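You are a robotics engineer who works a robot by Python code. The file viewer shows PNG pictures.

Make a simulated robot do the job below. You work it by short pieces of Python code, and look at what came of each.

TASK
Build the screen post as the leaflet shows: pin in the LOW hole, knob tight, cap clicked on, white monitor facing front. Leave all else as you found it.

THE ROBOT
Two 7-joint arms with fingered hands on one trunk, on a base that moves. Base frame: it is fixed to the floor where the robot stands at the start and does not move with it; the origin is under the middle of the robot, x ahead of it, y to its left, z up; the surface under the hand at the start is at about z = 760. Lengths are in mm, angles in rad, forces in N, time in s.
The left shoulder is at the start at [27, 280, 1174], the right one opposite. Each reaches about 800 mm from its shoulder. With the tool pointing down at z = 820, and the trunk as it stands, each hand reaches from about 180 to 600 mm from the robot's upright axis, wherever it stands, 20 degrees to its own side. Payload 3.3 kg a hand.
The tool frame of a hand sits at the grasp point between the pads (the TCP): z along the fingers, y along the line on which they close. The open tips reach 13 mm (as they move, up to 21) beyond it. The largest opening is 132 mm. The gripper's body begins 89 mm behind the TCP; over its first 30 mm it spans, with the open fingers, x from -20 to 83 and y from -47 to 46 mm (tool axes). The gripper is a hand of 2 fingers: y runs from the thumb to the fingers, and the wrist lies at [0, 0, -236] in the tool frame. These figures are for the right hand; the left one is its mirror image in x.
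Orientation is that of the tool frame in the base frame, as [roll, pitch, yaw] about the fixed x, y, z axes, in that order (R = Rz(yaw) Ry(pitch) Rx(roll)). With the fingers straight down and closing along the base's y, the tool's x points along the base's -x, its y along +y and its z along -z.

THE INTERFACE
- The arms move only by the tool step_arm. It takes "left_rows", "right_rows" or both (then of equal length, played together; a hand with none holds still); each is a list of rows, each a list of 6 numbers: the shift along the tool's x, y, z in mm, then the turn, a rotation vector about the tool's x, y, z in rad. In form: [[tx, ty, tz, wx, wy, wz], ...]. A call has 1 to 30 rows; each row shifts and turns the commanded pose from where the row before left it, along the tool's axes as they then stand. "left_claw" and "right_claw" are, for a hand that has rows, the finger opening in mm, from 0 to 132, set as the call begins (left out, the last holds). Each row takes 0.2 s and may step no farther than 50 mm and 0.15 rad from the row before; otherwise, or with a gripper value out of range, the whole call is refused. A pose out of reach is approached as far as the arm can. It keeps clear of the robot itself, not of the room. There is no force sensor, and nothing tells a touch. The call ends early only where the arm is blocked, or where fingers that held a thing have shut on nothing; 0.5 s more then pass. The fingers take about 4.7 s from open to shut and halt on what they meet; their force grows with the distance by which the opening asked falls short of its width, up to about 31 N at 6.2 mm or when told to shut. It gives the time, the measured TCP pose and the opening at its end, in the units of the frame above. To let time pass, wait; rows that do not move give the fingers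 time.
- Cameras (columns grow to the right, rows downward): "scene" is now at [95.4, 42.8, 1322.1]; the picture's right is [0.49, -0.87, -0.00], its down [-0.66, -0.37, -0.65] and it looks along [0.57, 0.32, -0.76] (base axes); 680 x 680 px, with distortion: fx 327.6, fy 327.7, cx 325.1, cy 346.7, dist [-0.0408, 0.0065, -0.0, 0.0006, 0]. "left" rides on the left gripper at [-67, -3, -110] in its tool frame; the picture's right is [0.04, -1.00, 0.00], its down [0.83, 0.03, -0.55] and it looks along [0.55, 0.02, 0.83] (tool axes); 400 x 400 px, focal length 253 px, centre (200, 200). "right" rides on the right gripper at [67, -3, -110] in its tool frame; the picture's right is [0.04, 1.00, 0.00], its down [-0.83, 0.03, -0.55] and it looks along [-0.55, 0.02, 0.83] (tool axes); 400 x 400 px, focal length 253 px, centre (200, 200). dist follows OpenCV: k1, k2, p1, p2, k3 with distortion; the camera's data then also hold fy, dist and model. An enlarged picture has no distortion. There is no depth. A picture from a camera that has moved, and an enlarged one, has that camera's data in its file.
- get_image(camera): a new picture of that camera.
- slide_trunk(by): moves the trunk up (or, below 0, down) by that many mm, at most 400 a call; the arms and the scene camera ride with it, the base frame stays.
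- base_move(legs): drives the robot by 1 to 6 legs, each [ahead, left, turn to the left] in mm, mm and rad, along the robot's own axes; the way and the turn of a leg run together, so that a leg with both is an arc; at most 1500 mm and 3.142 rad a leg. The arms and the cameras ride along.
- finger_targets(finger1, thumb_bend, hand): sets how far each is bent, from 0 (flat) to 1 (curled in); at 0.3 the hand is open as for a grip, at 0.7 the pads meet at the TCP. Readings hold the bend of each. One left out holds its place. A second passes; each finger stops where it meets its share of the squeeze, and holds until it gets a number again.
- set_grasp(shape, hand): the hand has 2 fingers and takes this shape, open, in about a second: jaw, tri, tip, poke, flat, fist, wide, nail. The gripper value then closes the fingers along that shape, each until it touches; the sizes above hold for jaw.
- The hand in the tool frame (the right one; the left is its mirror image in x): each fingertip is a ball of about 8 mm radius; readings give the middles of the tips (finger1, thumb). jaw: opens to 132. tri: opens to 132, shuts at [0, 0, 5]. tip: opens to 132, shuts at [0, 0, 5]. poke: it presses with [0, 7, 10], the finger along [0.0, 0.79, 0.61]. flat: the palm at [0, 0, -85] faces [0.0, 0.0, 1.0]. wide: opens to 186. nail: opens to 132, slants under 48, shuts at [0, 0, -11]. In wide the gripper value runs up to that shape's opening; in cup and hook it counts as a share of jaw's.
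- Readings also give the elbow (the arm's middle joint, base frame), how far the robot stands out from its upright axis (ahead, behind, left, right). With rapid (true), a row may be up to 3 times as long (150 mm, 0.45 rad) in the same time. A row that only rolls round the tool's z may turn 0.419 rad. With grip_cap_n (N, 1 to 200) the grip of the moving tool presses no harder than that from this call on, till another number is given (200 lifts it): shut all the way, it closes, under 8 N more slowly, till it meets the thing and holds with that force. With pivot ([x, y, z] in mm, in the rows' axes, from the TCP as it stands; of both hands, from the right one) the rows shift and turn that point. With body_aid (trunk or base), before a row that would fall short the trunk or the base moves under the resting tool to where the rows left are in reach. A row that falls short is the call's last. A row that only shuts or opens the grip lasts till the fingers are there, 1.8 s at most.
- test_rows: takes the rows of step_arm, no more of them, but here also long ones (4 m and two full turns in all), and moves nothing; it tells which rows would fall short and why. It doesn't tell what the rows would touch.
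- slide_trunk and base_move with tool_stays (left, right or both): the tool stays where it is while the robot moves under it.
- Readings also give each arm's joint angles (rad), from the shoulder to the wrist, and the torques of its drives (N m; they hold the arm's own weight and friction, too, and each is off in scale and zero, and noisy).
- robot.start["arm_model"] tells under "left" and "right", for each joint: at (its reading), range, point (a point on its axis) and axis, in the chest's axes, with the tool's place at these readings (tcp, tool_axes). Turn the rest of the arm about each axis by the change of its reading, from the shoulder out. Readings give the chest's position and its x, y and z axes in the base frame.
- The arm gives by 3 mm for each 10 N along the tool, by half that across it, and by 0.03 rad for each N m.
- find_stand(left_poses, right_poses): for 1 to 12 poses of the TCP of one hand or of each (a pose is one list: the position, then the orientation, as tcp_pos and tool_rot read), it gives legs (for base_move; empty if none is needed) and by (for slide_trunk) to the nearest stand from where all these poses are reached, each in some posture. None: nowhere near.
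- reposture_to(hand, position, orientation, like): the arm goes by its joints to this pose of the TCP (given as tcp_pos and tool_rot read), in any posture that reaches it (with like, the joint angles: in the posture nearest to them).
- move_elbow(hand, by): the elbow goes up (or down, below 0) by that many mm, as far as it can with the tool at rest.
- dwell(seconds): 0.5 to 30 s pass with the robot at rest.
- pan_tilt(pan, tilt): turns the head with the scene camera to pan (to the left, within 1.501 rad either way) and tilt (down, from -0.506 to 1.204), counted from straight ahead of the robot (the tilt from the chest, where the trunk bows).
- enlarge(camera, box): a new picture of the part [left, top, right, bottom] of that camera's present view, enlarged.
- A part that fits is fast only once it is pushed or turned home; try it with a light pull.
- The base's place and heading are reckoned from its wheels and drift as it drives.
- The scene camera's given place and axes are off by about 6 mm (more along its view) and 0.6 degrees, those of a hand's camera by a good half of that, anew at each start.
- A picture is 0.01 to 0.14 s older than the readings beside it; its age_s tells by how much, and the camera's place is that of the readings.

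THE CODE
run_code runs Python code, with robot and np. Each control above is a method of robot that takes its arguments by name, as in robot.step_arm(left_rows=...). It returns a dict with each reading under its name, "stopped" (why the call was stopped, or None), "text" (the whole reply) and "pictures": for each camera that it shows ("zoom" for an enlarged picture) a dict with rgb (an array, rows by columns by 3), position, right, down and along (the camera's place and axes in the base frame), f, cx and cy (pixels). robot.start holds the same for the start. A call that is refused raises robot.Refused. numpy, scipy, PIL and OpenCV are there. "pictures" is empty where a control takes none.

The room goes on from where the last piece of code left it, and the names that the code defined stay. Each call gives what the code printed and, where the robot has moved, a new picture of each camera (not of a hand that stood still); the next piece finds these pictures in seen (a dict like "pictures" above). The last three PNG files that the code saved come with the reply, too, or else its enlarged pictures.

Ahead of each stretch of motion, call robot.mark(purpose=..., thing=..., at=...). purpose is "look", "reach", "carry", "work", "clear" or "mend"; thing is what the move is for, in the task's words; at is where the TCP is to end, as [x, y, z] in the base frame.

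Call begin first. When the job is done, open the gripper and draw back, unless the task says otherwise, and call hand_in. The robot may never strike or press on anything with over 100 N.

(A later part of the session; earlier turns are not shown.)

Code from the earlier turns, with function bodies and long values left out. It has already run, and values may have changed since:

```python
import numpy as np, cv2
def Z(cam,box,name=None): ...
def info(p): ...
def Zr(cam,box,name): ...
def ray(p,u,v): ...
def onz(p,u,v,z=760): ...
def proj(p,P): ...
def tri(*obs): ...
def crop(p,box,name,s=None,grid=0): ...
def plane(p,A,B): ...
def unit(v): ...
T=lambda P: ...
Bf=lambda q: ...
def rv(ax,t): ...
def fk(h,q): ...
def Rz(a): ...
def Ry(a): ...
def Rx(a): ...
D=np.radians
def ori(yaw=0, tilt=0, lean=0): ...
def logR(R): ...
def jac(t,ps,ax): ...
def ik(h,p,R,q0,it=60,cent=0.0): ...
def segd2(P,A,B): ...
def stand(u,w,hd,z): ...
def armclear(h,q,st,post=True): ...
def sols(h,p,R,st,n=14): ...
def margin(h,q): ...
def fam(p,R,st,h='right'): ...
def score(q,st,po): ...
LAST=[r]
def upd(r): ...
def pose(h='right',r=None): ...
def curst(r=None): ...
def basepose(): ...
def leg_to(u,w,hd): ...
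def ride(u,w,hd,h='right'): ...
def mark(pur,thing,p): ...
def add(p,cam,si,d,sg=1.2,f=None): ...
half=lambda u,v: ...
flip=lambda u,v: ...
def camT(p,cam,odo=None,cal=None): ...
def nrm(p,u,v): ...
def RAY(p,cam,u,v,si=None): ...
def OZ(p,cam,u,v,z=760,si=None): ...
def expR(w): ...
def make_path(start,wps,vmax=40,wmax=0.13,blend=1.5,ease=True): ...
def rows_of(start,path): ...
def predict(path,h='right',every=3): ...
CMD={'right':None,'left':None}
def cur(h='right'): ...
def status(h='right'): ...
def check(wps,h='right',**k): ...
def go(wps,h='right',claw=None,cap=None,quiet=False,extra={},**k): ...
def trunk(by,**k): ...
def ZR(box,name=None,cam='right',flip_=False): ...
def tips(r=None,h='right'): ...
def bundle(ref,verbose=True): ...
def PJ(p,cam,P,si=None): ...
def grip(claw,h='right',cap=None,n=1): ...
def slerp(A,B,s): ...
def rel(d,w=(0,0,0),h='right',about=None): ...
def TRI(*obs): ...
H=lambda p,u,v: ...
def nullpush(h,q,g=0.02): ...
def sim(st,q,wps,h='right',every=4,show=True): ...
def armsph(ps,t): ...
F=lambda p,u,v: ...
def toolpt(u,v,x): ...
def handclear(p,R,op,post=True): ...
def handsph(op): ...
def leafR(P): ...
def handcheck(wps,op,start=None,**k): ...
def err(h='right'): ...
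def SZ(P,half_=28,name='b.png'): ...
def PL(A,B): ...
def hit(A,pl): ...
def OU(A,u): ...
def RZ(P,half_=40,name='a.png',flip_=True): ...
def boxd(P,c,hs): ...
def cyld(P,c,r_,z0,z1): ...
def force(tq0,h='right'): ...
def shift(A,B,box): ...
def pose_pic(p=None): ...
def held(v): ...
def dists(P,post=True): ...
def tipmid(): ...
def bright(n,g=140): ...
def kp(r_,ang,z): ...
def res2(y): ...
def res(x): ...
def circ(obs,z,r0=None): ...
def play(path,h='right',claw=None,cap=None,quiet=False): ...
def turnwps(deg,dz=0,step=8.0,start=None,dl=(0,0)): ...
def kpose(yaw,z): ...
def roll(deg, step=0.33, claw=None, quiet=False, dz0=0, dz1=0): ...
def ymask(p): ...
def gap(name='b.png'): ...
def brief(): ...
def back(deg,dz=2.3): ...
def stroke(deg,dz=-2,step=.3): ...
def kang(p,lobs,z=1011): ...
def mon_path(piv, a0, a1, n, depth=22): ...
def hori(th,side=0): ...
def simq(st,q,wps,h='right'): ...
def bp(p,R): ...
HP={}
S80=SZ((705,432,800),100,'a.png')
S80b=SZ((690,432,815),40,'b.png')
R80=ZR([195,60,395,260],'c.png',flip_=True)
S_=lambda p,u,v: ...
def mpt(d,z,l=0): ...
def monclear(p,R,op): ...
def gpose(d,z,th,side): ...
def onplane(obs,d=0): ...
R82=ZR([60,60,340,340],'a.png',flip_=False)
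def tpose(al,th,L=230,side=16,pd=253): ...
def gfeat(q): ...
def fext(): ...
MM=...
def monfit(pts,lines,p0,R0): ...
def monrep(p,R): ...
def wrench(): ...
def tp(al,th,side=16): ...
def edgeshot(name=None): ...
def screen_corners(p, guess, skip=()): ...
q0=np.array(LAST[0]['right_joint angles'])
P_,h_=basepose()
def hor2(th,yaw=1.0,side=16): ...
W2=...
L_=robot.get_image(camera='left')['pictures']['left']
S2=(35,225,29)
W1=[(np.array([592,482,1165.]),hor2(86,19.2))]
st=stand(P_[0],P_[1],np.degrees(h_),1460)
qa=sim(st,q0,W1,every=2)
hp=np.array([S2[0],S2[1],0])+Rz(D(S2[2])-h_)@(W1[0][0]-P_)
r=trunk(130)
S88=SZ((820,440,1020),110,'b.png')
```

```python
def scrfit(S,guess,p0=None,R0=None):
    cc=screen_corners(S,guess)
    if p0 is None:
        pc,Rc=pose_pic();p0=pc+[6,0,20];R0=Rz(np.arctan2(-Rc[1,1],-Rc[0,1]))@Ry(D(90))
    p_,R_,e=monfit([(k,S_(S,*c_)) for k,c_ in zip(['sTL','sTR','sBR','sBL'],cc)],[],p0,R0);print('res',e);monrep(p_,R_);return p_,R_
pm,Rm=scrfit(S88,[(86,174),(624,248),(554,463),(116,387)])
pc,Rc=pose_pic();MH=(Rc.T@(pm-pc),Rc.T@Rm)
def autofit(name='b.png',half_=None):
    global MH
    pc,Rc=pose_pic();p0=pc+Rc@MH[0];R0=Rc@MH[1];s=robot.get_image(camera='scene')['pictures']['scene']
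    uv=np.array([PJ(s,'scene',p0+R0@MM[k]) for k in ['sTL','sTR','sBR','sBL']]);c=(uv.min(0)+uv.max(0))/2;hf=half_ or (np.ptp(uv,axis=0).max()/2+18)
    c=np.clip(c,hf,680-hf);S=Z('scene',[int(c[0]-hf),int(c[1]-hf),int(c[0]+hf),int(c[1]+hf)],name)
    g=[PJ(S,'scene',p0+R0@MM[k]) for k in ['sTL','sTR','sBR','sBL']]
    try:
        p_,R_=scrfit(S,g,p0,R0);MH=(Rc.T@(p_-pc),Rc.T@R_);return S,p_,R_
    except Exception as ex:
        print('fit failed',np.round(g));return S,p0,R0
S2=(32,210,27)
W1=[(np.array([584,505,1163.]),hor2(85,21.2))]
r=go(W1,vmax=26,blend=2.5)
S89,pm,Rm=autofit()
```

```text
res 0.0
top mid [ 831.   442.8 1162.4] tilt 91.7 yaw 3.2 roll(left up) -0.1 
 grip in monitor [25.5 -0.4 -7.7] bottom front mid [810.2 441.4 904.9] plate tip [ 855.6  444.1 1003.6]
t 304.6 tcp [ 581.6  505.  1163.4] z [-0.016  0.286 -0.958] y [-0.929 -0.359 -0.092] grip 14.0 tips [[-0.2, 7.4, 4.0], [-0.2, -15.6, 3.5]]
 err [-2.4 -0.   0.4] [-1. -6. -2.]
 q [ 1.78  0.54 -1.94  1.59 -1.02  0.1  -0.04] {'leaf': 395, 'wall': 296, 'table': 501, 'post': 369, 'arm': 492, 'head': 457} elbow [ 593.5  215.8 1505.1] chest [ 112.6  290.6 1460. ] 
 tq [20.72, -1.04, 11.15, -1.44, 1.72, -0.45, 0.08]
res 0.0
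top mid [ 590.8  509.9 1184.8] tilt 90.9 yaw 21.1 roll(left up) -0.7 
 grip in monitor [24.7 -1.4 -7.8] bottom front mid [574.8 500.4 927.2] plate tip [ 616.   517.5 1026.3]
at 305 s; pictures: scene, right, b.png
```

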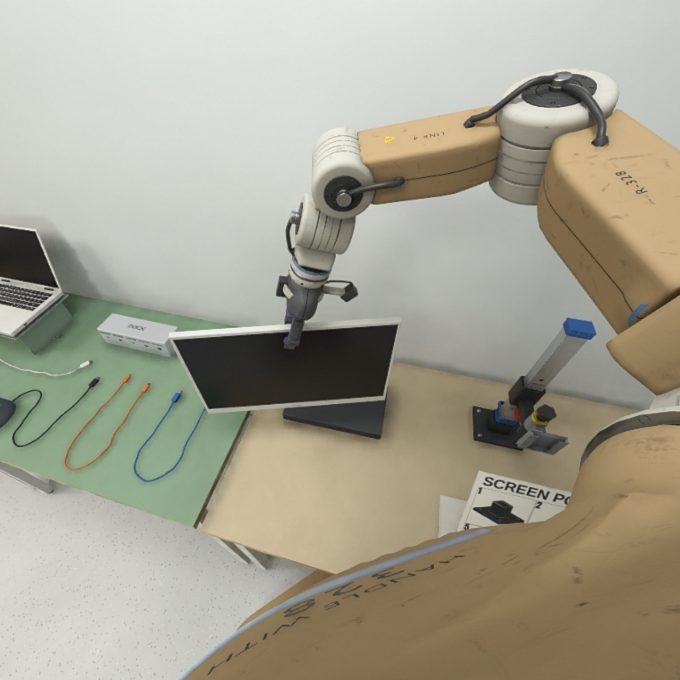

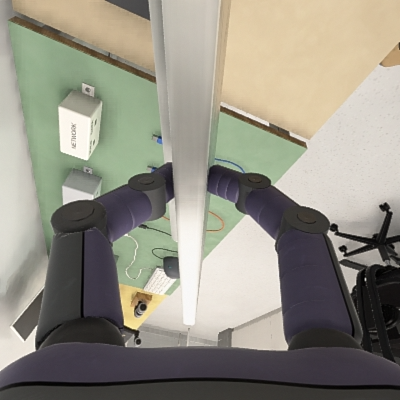

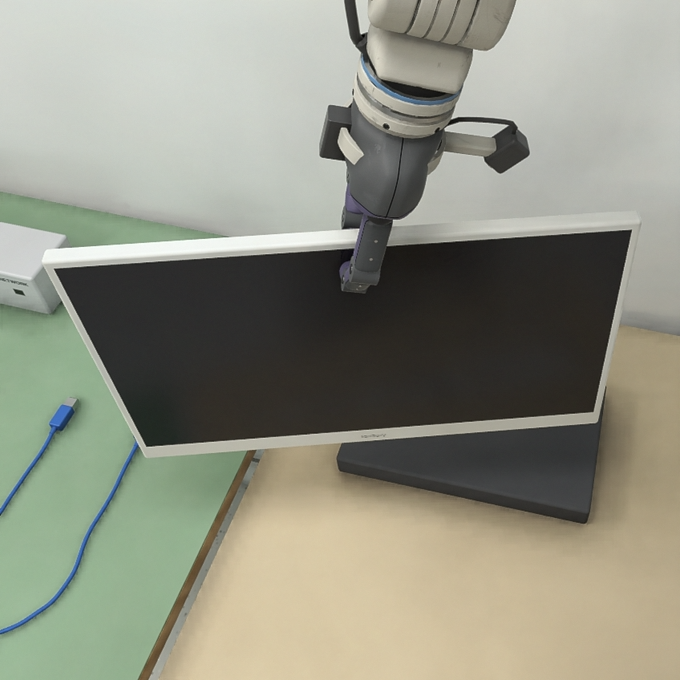

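```python
def monpts(p,R):
    g=[(d,l,n) for d in np.linspace(0,258,14) for l in np.linspace(-210,210,22) for n in (0,-13)]
    g+=[(d,l,21) for d in np.linspace(57,200,9) for l in np.linspace(-130,130,27)]+[(d,l,n) for d in np.linspace(102,158,5) for l in np.linspace(-30,30,7) for n in (27.5,31.5)]
    return p+np.array(g)@R.T
def mondist(p,R): return {k:int(v.min()) for k,v in dists(monpts(p,R),True).items()}
leg=leg_to(*S2);P_,h_=basepose()
for f in (.25,.5,.75,.9,1):
    th=leg[2]*f;V=np.array([[np.sin(th),-(1-np.cos(th))],[1-np.cos(th),np.sin(th)]])/th;Pf=P_+Rz(h_)@np.r_[V@np.array(leg[:2])*f,0]
    print(f,Pf.round(),(Pf+Rz(th)@(pm-P_)).round(),mondist(Pf+Rz(th)@(pm-P_),Rz(th)@Rm))
r=upd(robot.base_move(legs=[leg]));CMD['right']=None;print(r['stopped'],basepose(),np.degrees(basepose()[1]));status()
S90,pm,Rm=autofit();print(mondist(pm,Rm))
S90b=SZ((680,-35,900),62,'c.png')
```

```text
0.25 [ 91. 265.   0.] [ 593.  445. 1185.] {'leaf': 168, 'wall': 304, 'table': 162, 'post': 263, 'arm': 246, 'head': 228}
0.5 [ 73. 245.   0.] [ 589.  380. 1185.] {'leaf': 110, 'wall': 322, 'table': 162, 'post': 213, 'arm': 183, 'head': 159}
0.75 [ 53. 226.   0.] [ 579.  316. 1185.] {'leaf': 69, 'wall': 342, 'table': 162, 'post': 183, 'arm': 129, 'head': 95}
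0.9 [ 41. 216.   0.] [ 571.  278. 1185.] {'leaf': 48, 'wall': 353, 'table': 162, 'post': 180, 'arm': 109, 'head': 61}
1 [ 32. 210.   0.] [ 564.  252. 1185.] {'leaf': 36, 'wall': 361, 'table': 162, 'post': 185, 'arm': 103, 'head': 49}
None (array([ 27.707, 209.697,   0.   ]), np.float64(0.4735329251994329)) 27.131438074411612
t 306.7 tcp [ 552.   246.3 1163.6] z [ 0.079  0.278 -0.957] y [-0.996 -0.012 -0.086] grip 14.0 tips [[-0.2, 7.4, 4.0], [0.1, -15.7, 4.1]]
 q [ 1.78  0.54 -1.94  1.59 -1.01  0.1  -0.05] {'leaf': 253, 'wall': 378, 'table': 500, 'post': 284, 'arm': 358, 'head': 320} elbow [ 465.4  -28.5 1505.4] chest [  36.4  210.1 1459.4] 
 tq [20.88, -1.51, 11.14, -1.45, 2.09, -0.46, -0.04]
res 2.2
top mid [ 570.   243.8 1174.3] tilt 91.9 yaw 3.2 roll(left up) -2.2 
 grip in monitor [ 15.4   6.  -14. ] bottom front mid [548.4 232.5 917.2] plate tip [ 594.2  238.9 1015.5]
{'leaf': 42, 'wall': 355, 'table': 146, 'post': 168, 'arm': 85, 'head': 31}
at 307 s; pictures: scene, right, left, b.png, c.png
```

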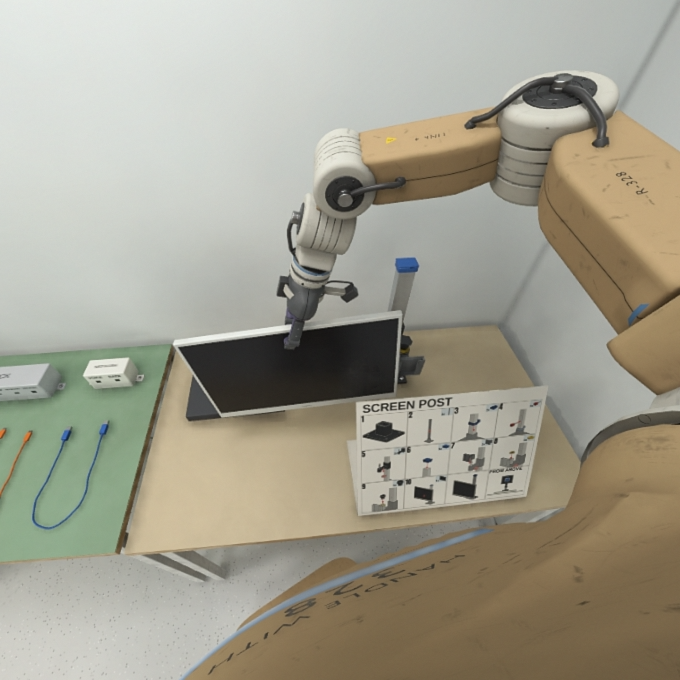

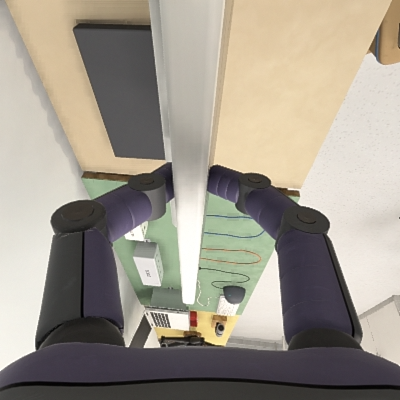

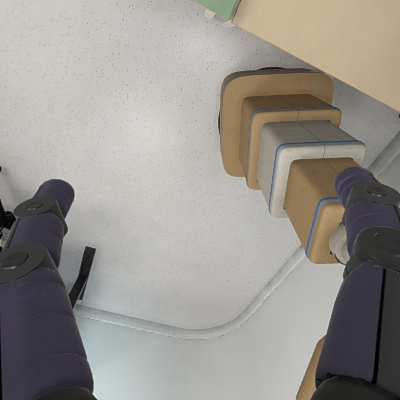

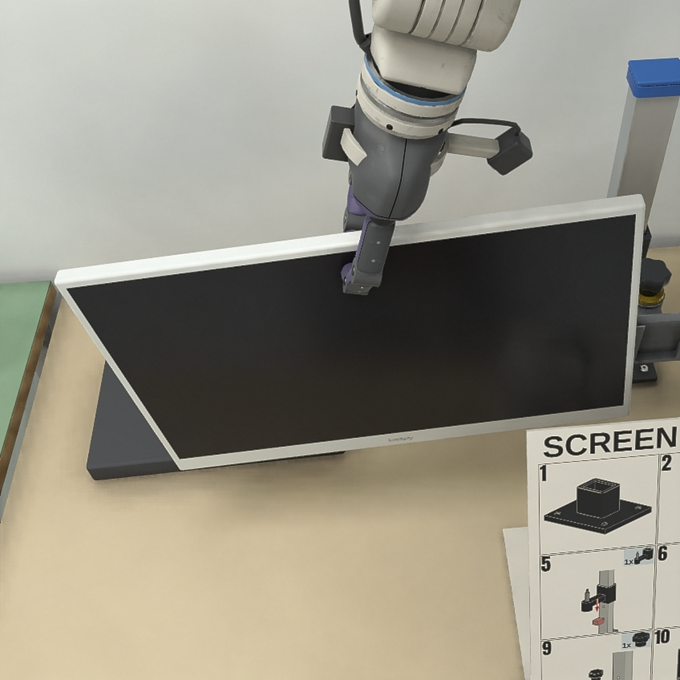

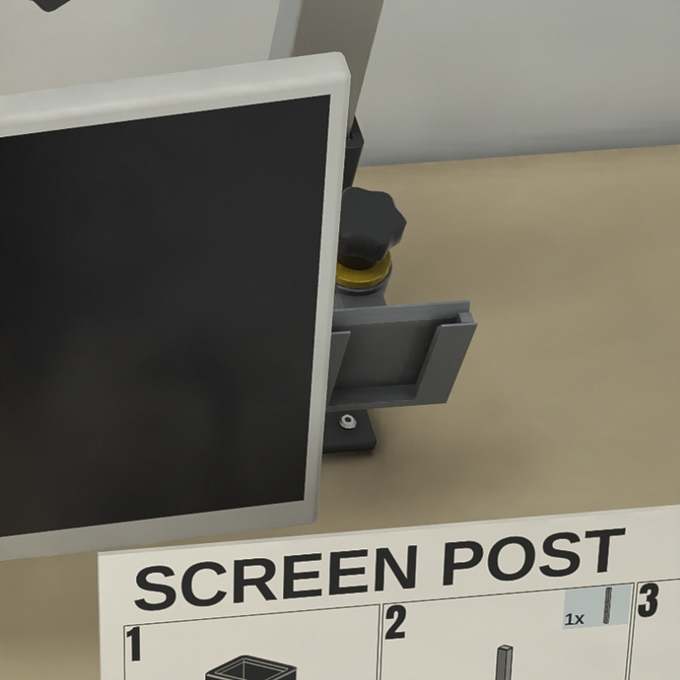

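```python
pm,Rm=scrfit(S90,[(67,288),(636,214),(624,405),(180,459)]);print(mondist(pm,Rm))
pc,Rc=pose_pic();MH=(Rc.T@(pm-pc),Rc.T@Rm)
S91,pm,Rm=autofit()
for nm,uv in [('bpR',(469,301)),('lipR',(477,323)),('lipRi',(440,326)),('lipLi',(350,332))]:print(nm,OZ(S90b,'scene',*uv,HP[nm][2]),HP[nm])
print(OZ(S90b,'scene',348,420,772), 'leaf TL',OZ(S90b,'scene',99,552,1023))
R91=ZR([0,0,400,400],'a.png',flip_=False)
```

```text
res 0.0
top mid [ 562.6  250.9 1182.6] tilt 91.8 yaw -0.2 roll(left up) -6.6 
 grip in monitor [23.8  0.2 -6.7] bottom front mid [541.4 221.3 926.9] plate tip [ 587.1  232.5 1024.8]
{'leaf': 31, 'wall': 364, 'table': 140, 'post': 189, 'arm': 99, 'head': 46}
res 0.0
top mid [ 562.7  250.9 1182.6] tilt 91.8 yaw -0.2 roll(left up) -6.6 
 grip in monitor [23.8  0.2 -6.7] bottom front mid [541.5 221.2 926.9] plate tip [ 587.1  232.5 1024.8]
bpR [ 615.8  -62.  1003.8] [ 616.1  -63.1 1003.8]
lipR [ 604.1  -62.5 1002.9] [ 603.1  -63.4 1002.9]
lipRi [ 603.5  -46.  1003. ] [ 602.7  -47.7 1003. ]
lipLi [ 602.4   -6.1 1003.7] [ 602.    -7.6 1003.7]
[719.9 -73.9 772. ] leaf TL [ 489.   119.8 1023. ]
at 307 s; pictures: b.png, a.png
```

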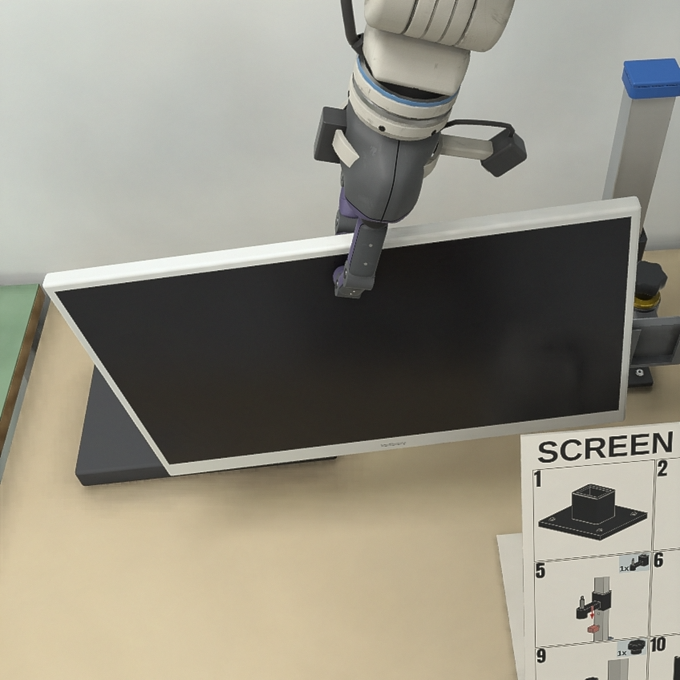

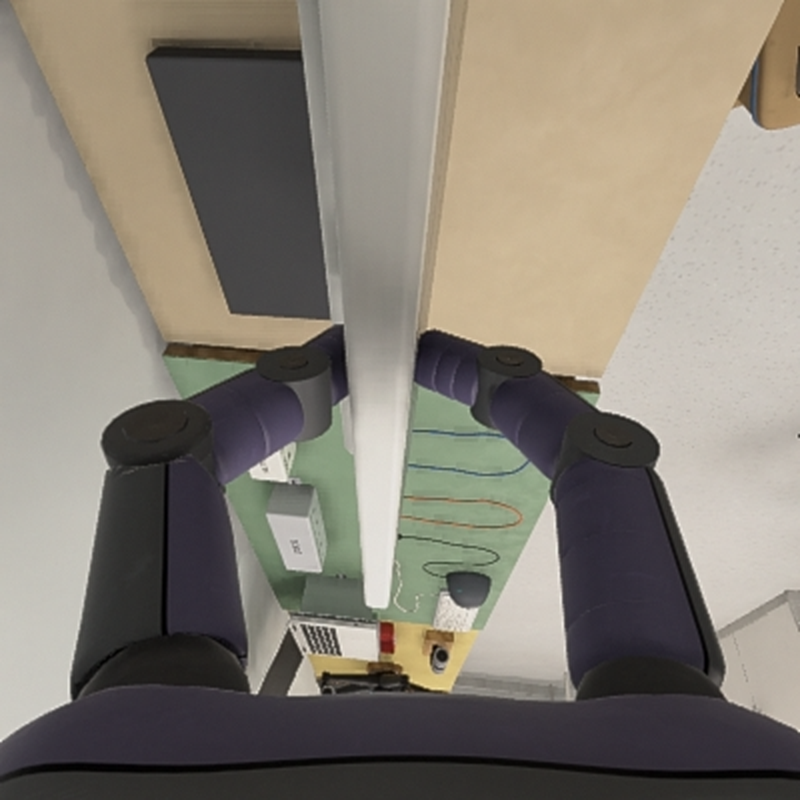

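```python
W=[(np.array([556,-26,1166.]),hor2(84.5,1.6))]
check(W,vmax=24,blend=2.5)
pc,Rc=pose_pic()
print([mondist(p_+R_@MH[0],R_@MH[1]) for p_,R_ in make_path(cur(),W,vmax=60,ease=False)])
r=go(W,vmax=24,blend=2.5)
S92=SZ((555,-27,1060),135,'b.png')
R92=ZR([0,0,400,400],'a.png',flip_=False)
print(fext())
```

```text
17 rows
3 True [ 552.  226. 1164.] [ 1.79  0.59 -1.95  1.62 -1.01  0.1  -0.08] {'leaf': 249, 'wall': 374, 'table': 499, 'post': 271, 'arm': 348, 'head': 310} [ 467.  -46. 1504.]
6 True [ 553.  168. 1164.] [ 1.82  0.78 -1.98  1.75 -1.02  0.09 -0.15] {'leaf': 241, 'wall': 359, 'table': 499, 'post': 238, 'arm': 320, 'head': 285} [ 460. -101. 1504.]
9 True [ 554.   99. 1165.] [ 1.87  1.   -2.02  1.85 -1.05  0.09 -0.28] {'leaf': 242, 'wall': 298, 'table': 500, 'post': 211, 'arm': 297, 'head': 266} [ 439. -162. 1500.]
12 True [ 555.   29. 1166.] [ 1.93  1.2  -2.06  1.87 -1.1   0.12 -0.47] {'leaf': 243, 'wall': 246, 'table': 501, 'post': 202, 'arm': 287, 'head': 262} [ 408. -213. 1492.]
15 True [ 556.  -17. 1166.] [ 1.98  1.33 -2.08  1.84 -1.16  0.15 -0.62] {'leaf': 243, 'wall': 219, 'table': 501, 'post': 202, 'arm': 288, 'head': 263} [ 384. -241. 1483.]
17 True [ 556.  -26. 1166.] [ 1.99  1.35 -2.08  1.83 -1.17  0.15 -0.65] {'leaf': 243, 'wall': 214, 'table': 501, 'post': 203, 'arm': 288, 'head': 263} [ 380. -245. 1482.]
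every row is in reach
right fingertips at the last pose, as now bent (base frame): [[535.0, -120.0, 1161.0], [557.0, -123.0, 1163.0]]
[{'leaf': 32, 'wall': 362, 'table': 141, 'post': 173, 'arm': 89, 'head': 42}, {'leaf': 32, 'wall': 361, 'table': 142, 'post': 161, 'arm': 78, 'head': 20}, {'leaf': 32, 'wall': 360, 'table': 142, 'post': 158, 'arm': 75, 'head': 18}, {'leaf': 32, 'wall': 311, 'table': 143, 'post': 150, 'arm': 72, 'head': 18}, {'leaf': 31, 'wall': 257, 'table': 143, 'post': 149, 'arm': 69, 'head': 17}]
t 311.4 tcp [ 554.9  -27.7 1165.4] z [ 0.082  0.28  -0.956] y [-0.995 -0.027 -0.094] grip 14.0 tips [[0.0, 8.2, 4.5], [0.0, -15.7, 2.8]]
 err [-1.1 -1.7 -0.6] [ 2.  2. -0.]
 q [ 1.99  1.38 -2.06  1.86 -1.19  0.15 -0.65] {'leaf': 243, 'wall': 207, 'table': 501, 'post': 208, 'arm': 291, 'head': 264} elbow [ 369.6 -247.6 1481.5] chest [  36.8  208.3 1458. ] 
 tq [13.02, -5.74, 11.62, 0.27, 1.84, 0.28, 0.07]
[ -0.4   0.4 -17.8]
at 311 s; pictures: scene, right, b.png, a.png
```

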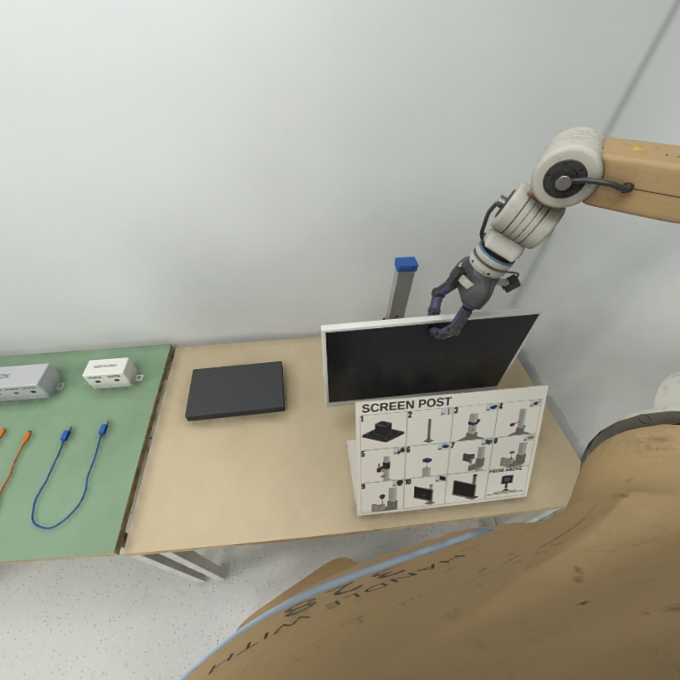

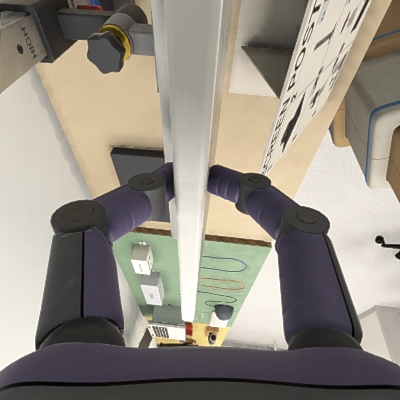

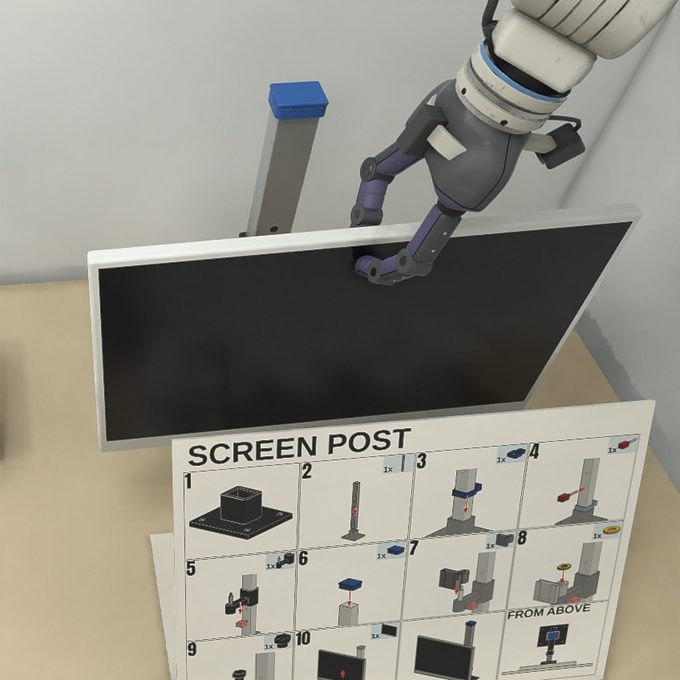

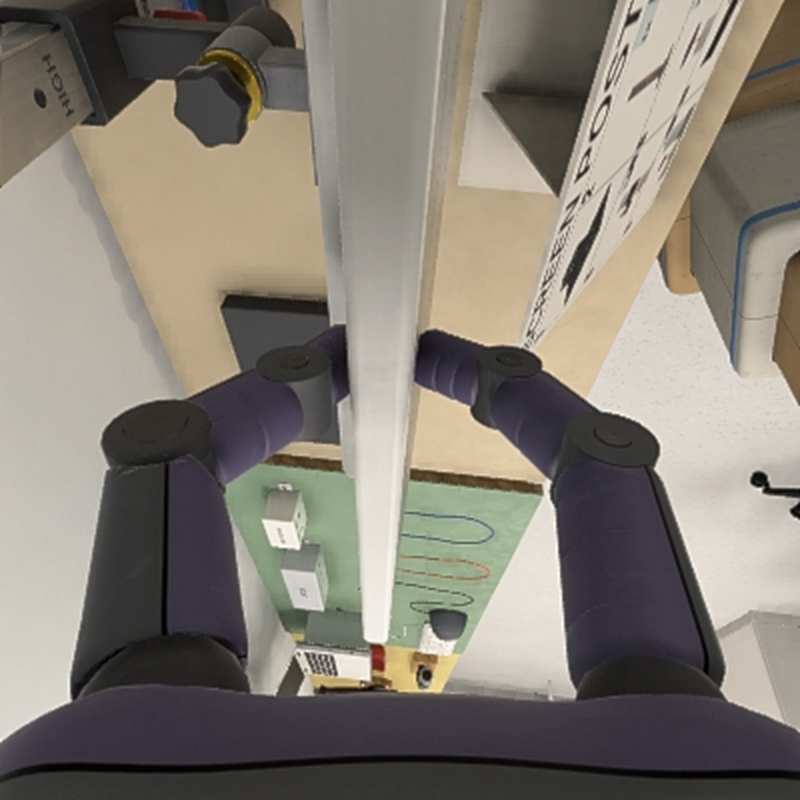

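```python
pm,Rm=scrfit(S92,[(99,269),(629,222),(522,402),(106,440)]);print(mondist(pm,Rm))
pc,Rc=pose_pic();MH=(Rc.T@(pm-pc),Rc.T@Rm)
R92b=ZR([70,0,240,170],'a.png',flip_=False);bright('a.png',230)
R92c=ZR([80,0,180,100],'c.png',flip_=False);bright('c.png',230)
```

```text
res 0.0
top mid [ 564.5  -25.8 1185. ] tilt 91.2 yaw 1.2 roll(left up) -1.7 
 grip in monitor [23.6  1.  -7.2] bottom front mid [545.9 -33.9 927.5] plate tip [ 590.6  -30.  1026.5]
{'leaf': 30, 'wall': 274, 'table': 158, 'post': 151, 'arm': 70, 'head': 18}
at 311 s; pictures: a.png, c.png
```

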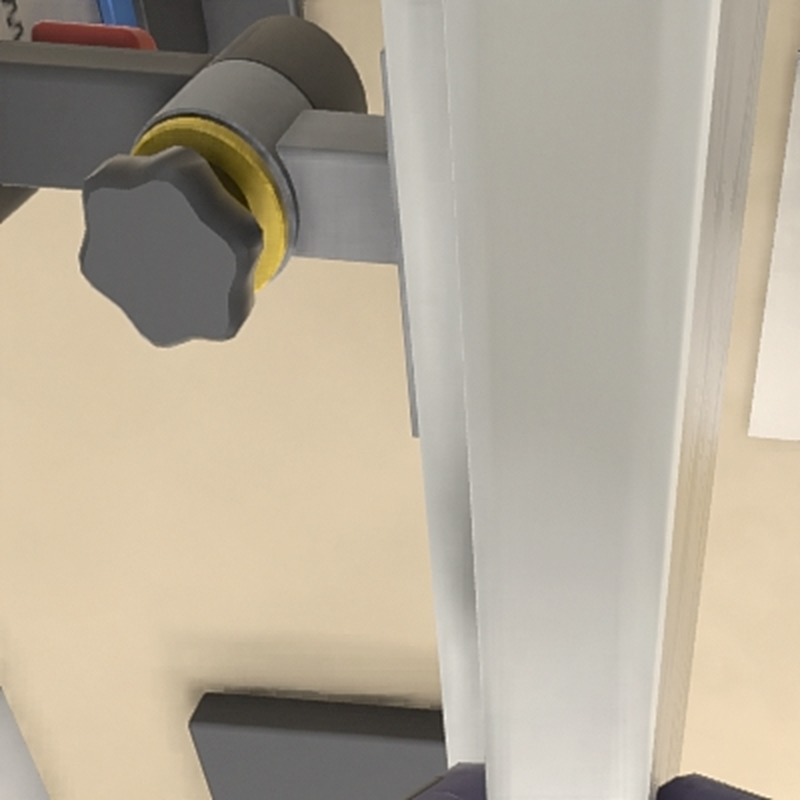

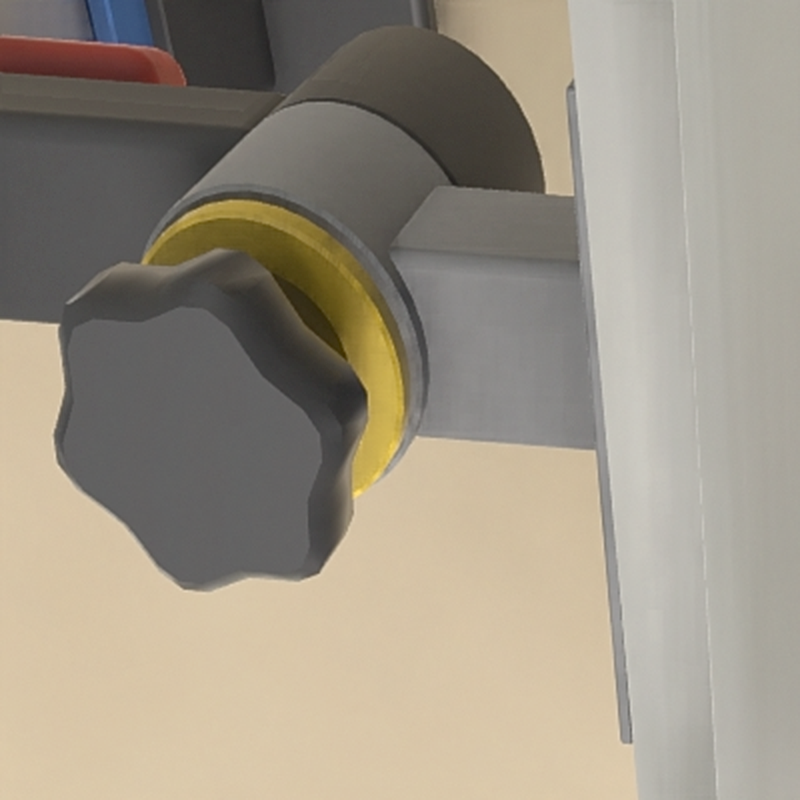

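```python
print('head by hand cam',OZ(*H(R92c,621,742),1004.2),OZ(*H(R92c,567,92),1003.8),OZ(*H(R92c,193,445),1014.4),'ref',HP['bpL'],HP['bpR'],HP['knob'])
def nres(obs,d,p=None,R=None):
    p=pm if p is None else p;R=Rm if R is None else R
    o,dr=RAY(*obs);o=R.T@(o-p);dr=R.T@dr;t=(d-o[0])/dr[0];return (o+t*dr).round(1)
for nm,ob,d in [('top back',H(R92c,676,20),1),('top back',H(R92c,717,780),1),('top front',H(R92b,719,20),1),('top front',H(R92b,652,760),1),('bottom front',H(R92b,765,20),257),('bottom front',H(R92b,683,760),257),('hump',H(R92c,570,20),63),('hump',H(R92c,637,780),63),('NL',H(R92,364,642),1),('NLf',H(R92,388,642),1)]:print(nm,nres(ob,d))
# plate height above the back face, from the close side views at pick-up
for nm,a_,b_ in [('plNL',H(R82,101,303),F(R80,261,510)),('plNR',H(R82,16,85),F(R80,431,526)),('plNL under',H(R82,111,302),S_(S80b,243,300)),('T foot',H(R82,349,301),S_(S80b,323,578)),('NL',H(R82,403,768),S_(S80,29,412))]:print(nm,TRI(a_,b_))
```

```text
head by hand cam [ 613.4   10.4 1004.2] [ 614.6  -60.9 1003.8] [ 659.5  -25.3 1014.4] ref [ 614.9    8.5 1004.2] [ 616.1  -63.1 1003.8] [ 661.6  -26.1 1014.4]
top back [  1.  -83.1  -1.3]
top back [  1.  -59.   -1.2]
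top front [  1.  -83.7 -15.2]
top front [  1.  -34.2 -15.1]
bottom front [257.  -22.3 -14. ]
bottom front [257.  201.1 -15. ]
hump [ 63.  -67.1  19.3]
hump [ 63.  -22.2  19.4]
NL [  1.  226.1  -0.6]
NLf [  1.  217.5 -15. ]
plNL (array([684.3, 462.4, 832.9]), 0.32)
plNR (array([688.2, 404. , 833.2]), 1.04)
plNL under (array([684.8, 462.7, 830.5]), 0.4)
T foot (array([615. , 417.6, 802.1]), 0.11)
NL (array([572.7, 637.2, 800.6]), 0.49)
at 311 s; pictures: none, as the robot has not moved
```

```python
SLOT=np.array([608.6,-26.4,1004.])
p,R=cur()
r=go([(p+[17.7,1.8,-12],hor2(84,1.5,17.2))],vmax=6,blend=2.0)
def look(name='b.png'):
    global pm,Rm,MH
    pc,Rc=pose_pic();p0=pc+Rc@MH[0];R0=Rc@MH[1]
    S=SZ(p0+R0@np.array([120,15,-13]),125,name)
    for it in range(3):
        g=[PJ(S,'scene',p0+R0@MM[k]) for k in ['sTL','sTR','sBR','sBL']]
        try: cc=screen_corners(S,g)
        except Exception as ex: print('no fit',np.round(g));return S
        p0,R0,e=monfit([(k,S_(S,*c_)) for k,c_ in zip(['sTL','sTR','sBR','sBL'],cc)],[],p0,R0)
    pm,Rm=p0,R0;print('res',e);monrep(pm,Rm)
    if e<0.6: MH=(Rc.T@(pm-pc),Rc.T@Rm)
    return S
S93=look();print(SLOT-(pm+Rm@np.array([158,0,29.3])))
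R93=ZR([70,0,240,170],'a.png',flip_=False);bright('a.png',230)
TQ3=np.array(LAST[0]['right_joint torques']);print(fext())
```

```text
t 313.2 tcp [ 571.5  -25.8 1152.7] z [ 0.088  0.296 -0.951] y [-0.995 -0.025 -0.1  ] grip 14.0 tips [[0.0, 8.2, 4.5], [0.0, -15.7, 2.8]]
 err [-2.2 -1.6 -1.3] [-2.  5. -1.]
 q [ 1.94  1.34 -2.07  1.77 -1.12  0.17 -0.7 ] {'leaf': 233, 'wall': 215, 'table': 489, 'post': 187, 'arm': 273, 'head': 248} elbow [ 383.5 -238.8 1480.1] chest [  36.8  208.4 1458. ] 
 tq [13.84, -5.61, 11.39, 0.49, 1.88, 0.42, 0.07]
res 0.0
top mid [ 581.8  -24.8 1173.9] tilt 90.7 yaw 1.9 roll(left up) 2.8 
 grip in monitor [23.6  0.9 -6. ] bottom front mid [565.6 -12.9 916.4] plate tip [ 609.3  -16.2 1015.8]
[ -0.521 -10.179 -11.808]
[ -0.3  -0.1 -16.8]
at 313 s; pictures: scene, right, b.png, a.png
```

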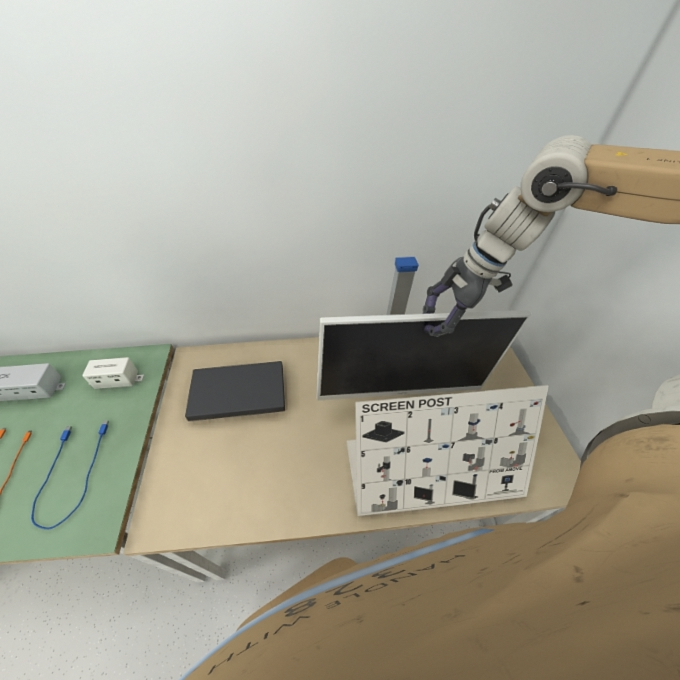

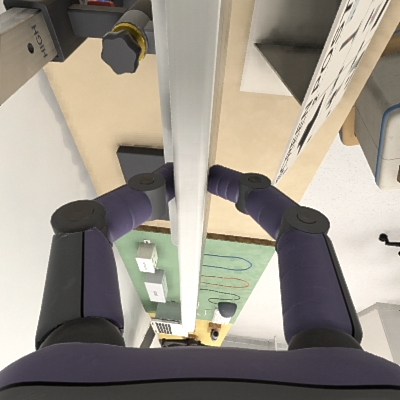

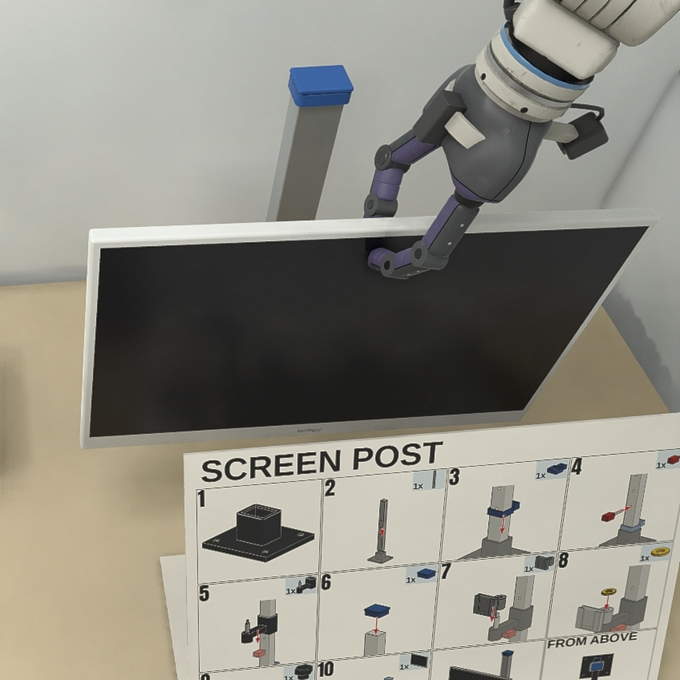

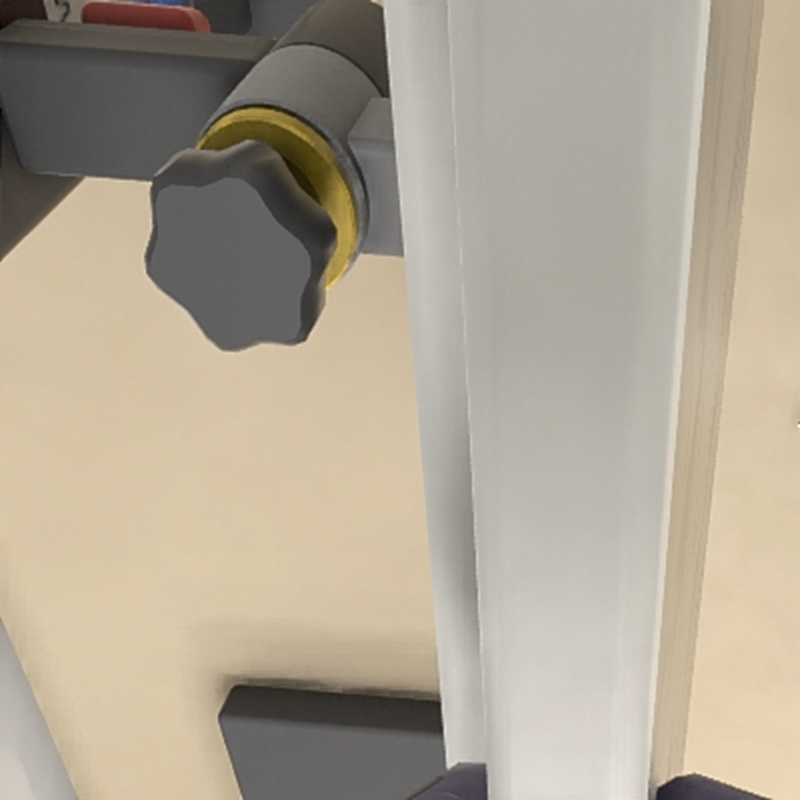

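```python
def look(name='b.png',verbose=True):
    global pm,Rm,MH
    pc,Rc=pose_pic();pA=pc+Rc@MH[0];RA=Rc@MH[1];G_=pA+RA@np.array([24,0,-6.5])
    S=SZ(G_+np.array([-6,15,-96]),125,name);best=None
    for dr in (0,1,-1,2,-2,3,-3,4,-4,5,-5,6,-6):
        Q=Rx(D(dr));p0=G_+Q@(pA-G_);R0=Q@RA
        try:
            for it in range(3):
                g=[PJ(S,'scene',p0+R0@MM[k]) for k in ['sTL','sTR','sBR','sBL']];cc=screen_corners(S,g)
                p0,R0,e=monfit([(k,S_(S,*c_)) for k,c_ in zip(['sTL','sTR','sBR','sBL'],cc)],[],p0,R0)
        except Exception as ex: continue
        if best is None or e<best[0]:best=(e,p0,R0)
        if e<0.15:break
    if best is None: print('no fit');return S
    e,pm,Rm=best
    if verbose: print('res',e);monrep(pm,Rm)
    else: print(round(LAST[0]['time'],2),'res',e,'roll',np.degrees(np.arcsin(Rm[2,1])).round(1),'tilt',np.degrees(np.arctan2(-Rm[2,0],Rm[0,0])).round(1),'yaw',np.degrees(np.arctan2(-Rm[0,1],Rm[1,1])).round(1),'tip',(pm+Rm@np.array([158,0,29.3])).round(1))
    if e<0.6: MH=(Rc.T@(pm-pc),Rc.T@Rm)
    return S
import warnings;warnings.simplefilter('ignore')
for s_ in (1.0,0.7,0.7,0.7):
    upd(robot.dwell(seconds=s_));S94=look(verbose=False)
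```

```text
314.3 res 0.0 roll 3.4 tilt 90.8 yaw 2.0 tip [ 608.9  -14.1 1015.3]
315.0 res 0.0 roll 1.3 tilt 91.1 yaw 1.7 tip [ 608.3  -19.8 1014.7]
315.7 res 0.0 roll -1.8 tilt 91.0 yaw 1.3 tip [ 608.6  -27.9 1014.6]
316.4 res 0.0 roll -1.6 tilt 91.0 yaw 1.4 tip [ 608.5  -27.2 1014.7]
at 316 s; pictures: scene, b.png
```

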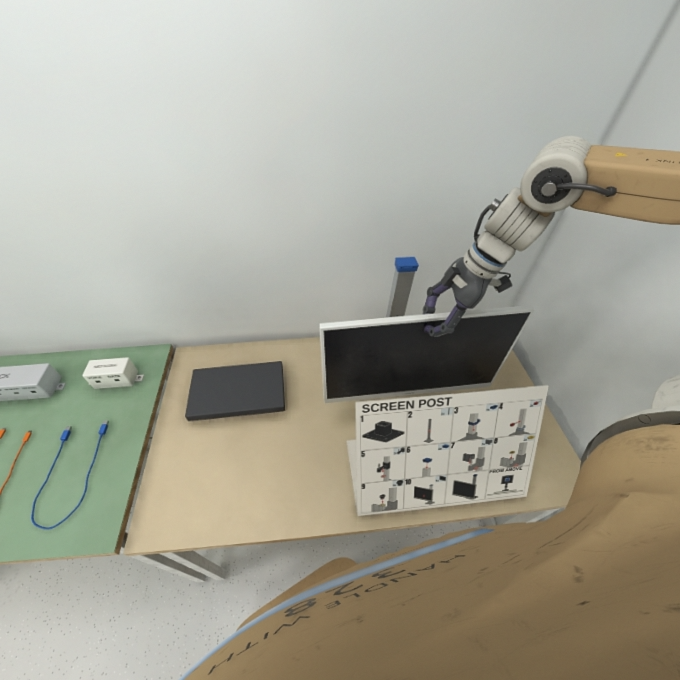

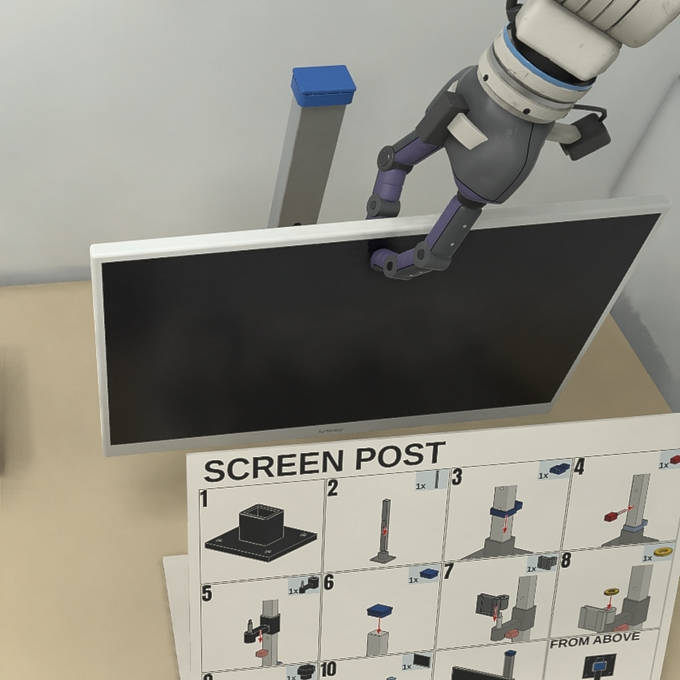

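```python
p,R=cur();R2=hor2(83.5,1.3,16.5)
r=go([(p+[0.2,-3.0,-10],R2),(p+[0.2,-3.0,-35],R2)],vmax=3.2,blend=2.0)
S95=look();print(SLOT-(pm+Rm@np.array([158,0,29.3])),fext(),force(TQ3))
R95=ZR([70,0,240,170],'a.png',flip_=False);bright('a.png',230)
```

```text
t 319.7 tcp [ 571.4  -27.1 1119.2] z [ 0.099  0.285 -0.953] y [-0.994 -0.024 -0.111] grip 14.0 tips [[0.0, 8.2, 4.5], [0.0, -15.7, 2.8]]
 err [-2.5  0.1  0.2] [-1.  3.  1.]
 q [ 1.83  1.33 -2.1   1.75 -1.    0.12 -0.72] {'leaf': 199, 'wall': 219, 'table': 454, 'post': 172, 'arm': 242, 'head': 215} elbow [ 385.5 -235.3 1471.2] chest [  36.6  208.5 1458.1] 
 tq [13.35, -3.89, 11.14, 0.41, 2.04, 0.1, 0.02]
res 0.2
top mid [ 582.4  -25.9 1139.2] tilt 90.5 yaw 0.8 roll(left up) -0.9 
 grip in monitor [23.9  1.3 -6.5] bottom front mid [567.1 -29.9 881.4] plate tip [610.4 -27.8 981. ]
[-1.633  1.424 23.008] [ -1.7  -0.4 -14.7] [-1.4  0.1  2. ]
at 320 s; pictures: scene, right, b.png, a.png
```

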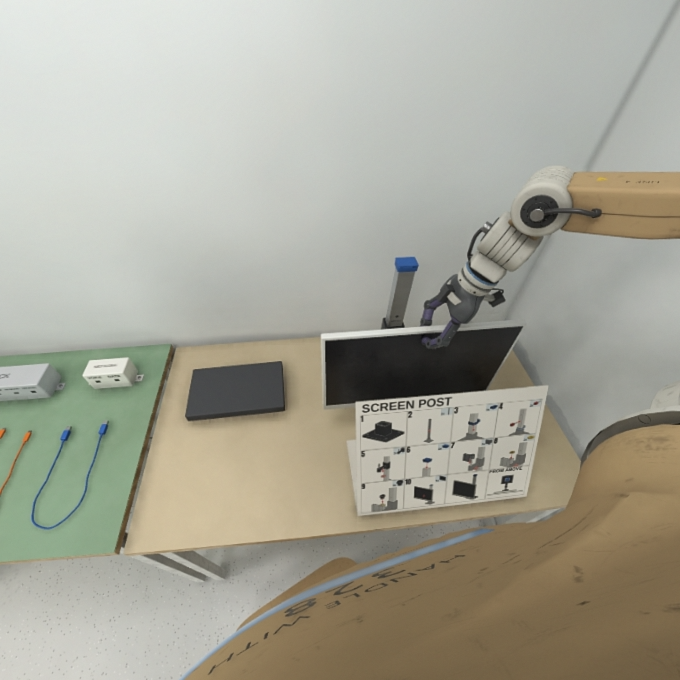

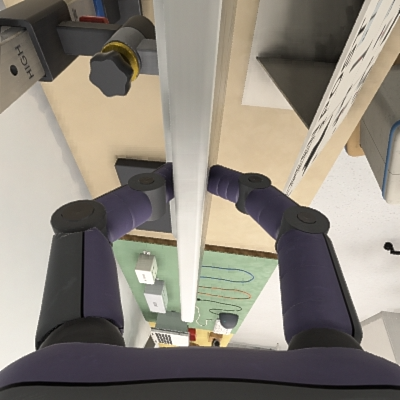

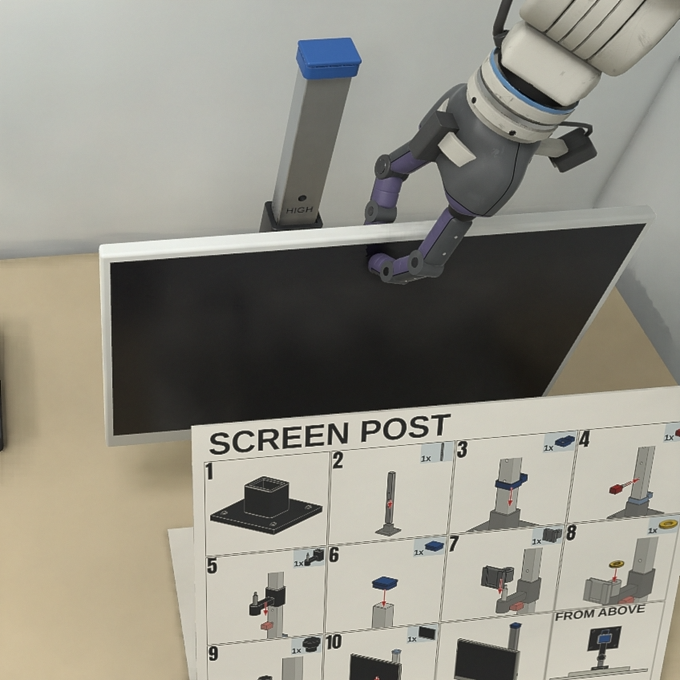

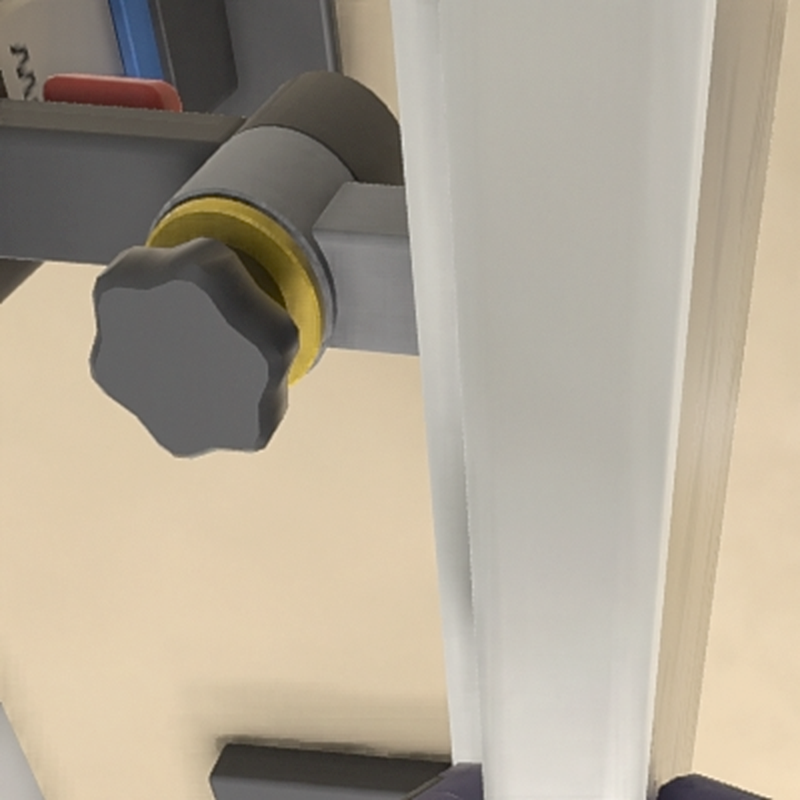

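```python
p,R=cur();R2=hor2(83,1.3,16.5)
r=go([(p+[-2.0,0,-12],R2),(p+[-2.8,0,-34],R2)],vmax=4.5,blend=1.5)
S96=look();print(SLOT-(pm+Rm@np.array([158,0,29.3])),fext(),force(TQ3))
R96=ZR([50,0,240,190],'a.png',flip_=False);bright('a.png',230)
```

```text
t 322.1 tcp [ 567.8  -27.4 1087.7] z [ 0.112  0.294 -0.949] y [-0.992 -0.022 -0.124] grip 14.1 tips [[-0.4, 7.9, 3.5], [0.0, -15.7, 2.8]]
 err [-3.3 -0.2  2.7] [ 7. -2. -0.]
 q [ 1.72  1.32 -2.12  1.72 -0.87  0.08 -0.74] {'leaf': 167, 'wall': 221, 'table': 422, 'post': 165, 'arm': 215, 'head': 184} elbow [ 382.4 -235.  1461.8] chest [  34.7  208.1 1457.7] 
 tq [11.27, -2.9, 9.15, -1.19, 2.21, -1.16, 0.0]
res 0.0
top mid [ 576.7  -25.9 1108.8] tilt 89.1 yaw 0.5 roll(left up) -0.0 
 grip in monitor [25.3  0.5 -5.3] bottom front mid [567.7 -26.1 850.7] plate tip [608.6 -25.7 951.3]
[ 0.194 -0.729 52.699] [-7.5 -0.9 -2.8] [-7.  -0.  13.3]
at 322 s; pictures: scene, right, b.png, a.png
```

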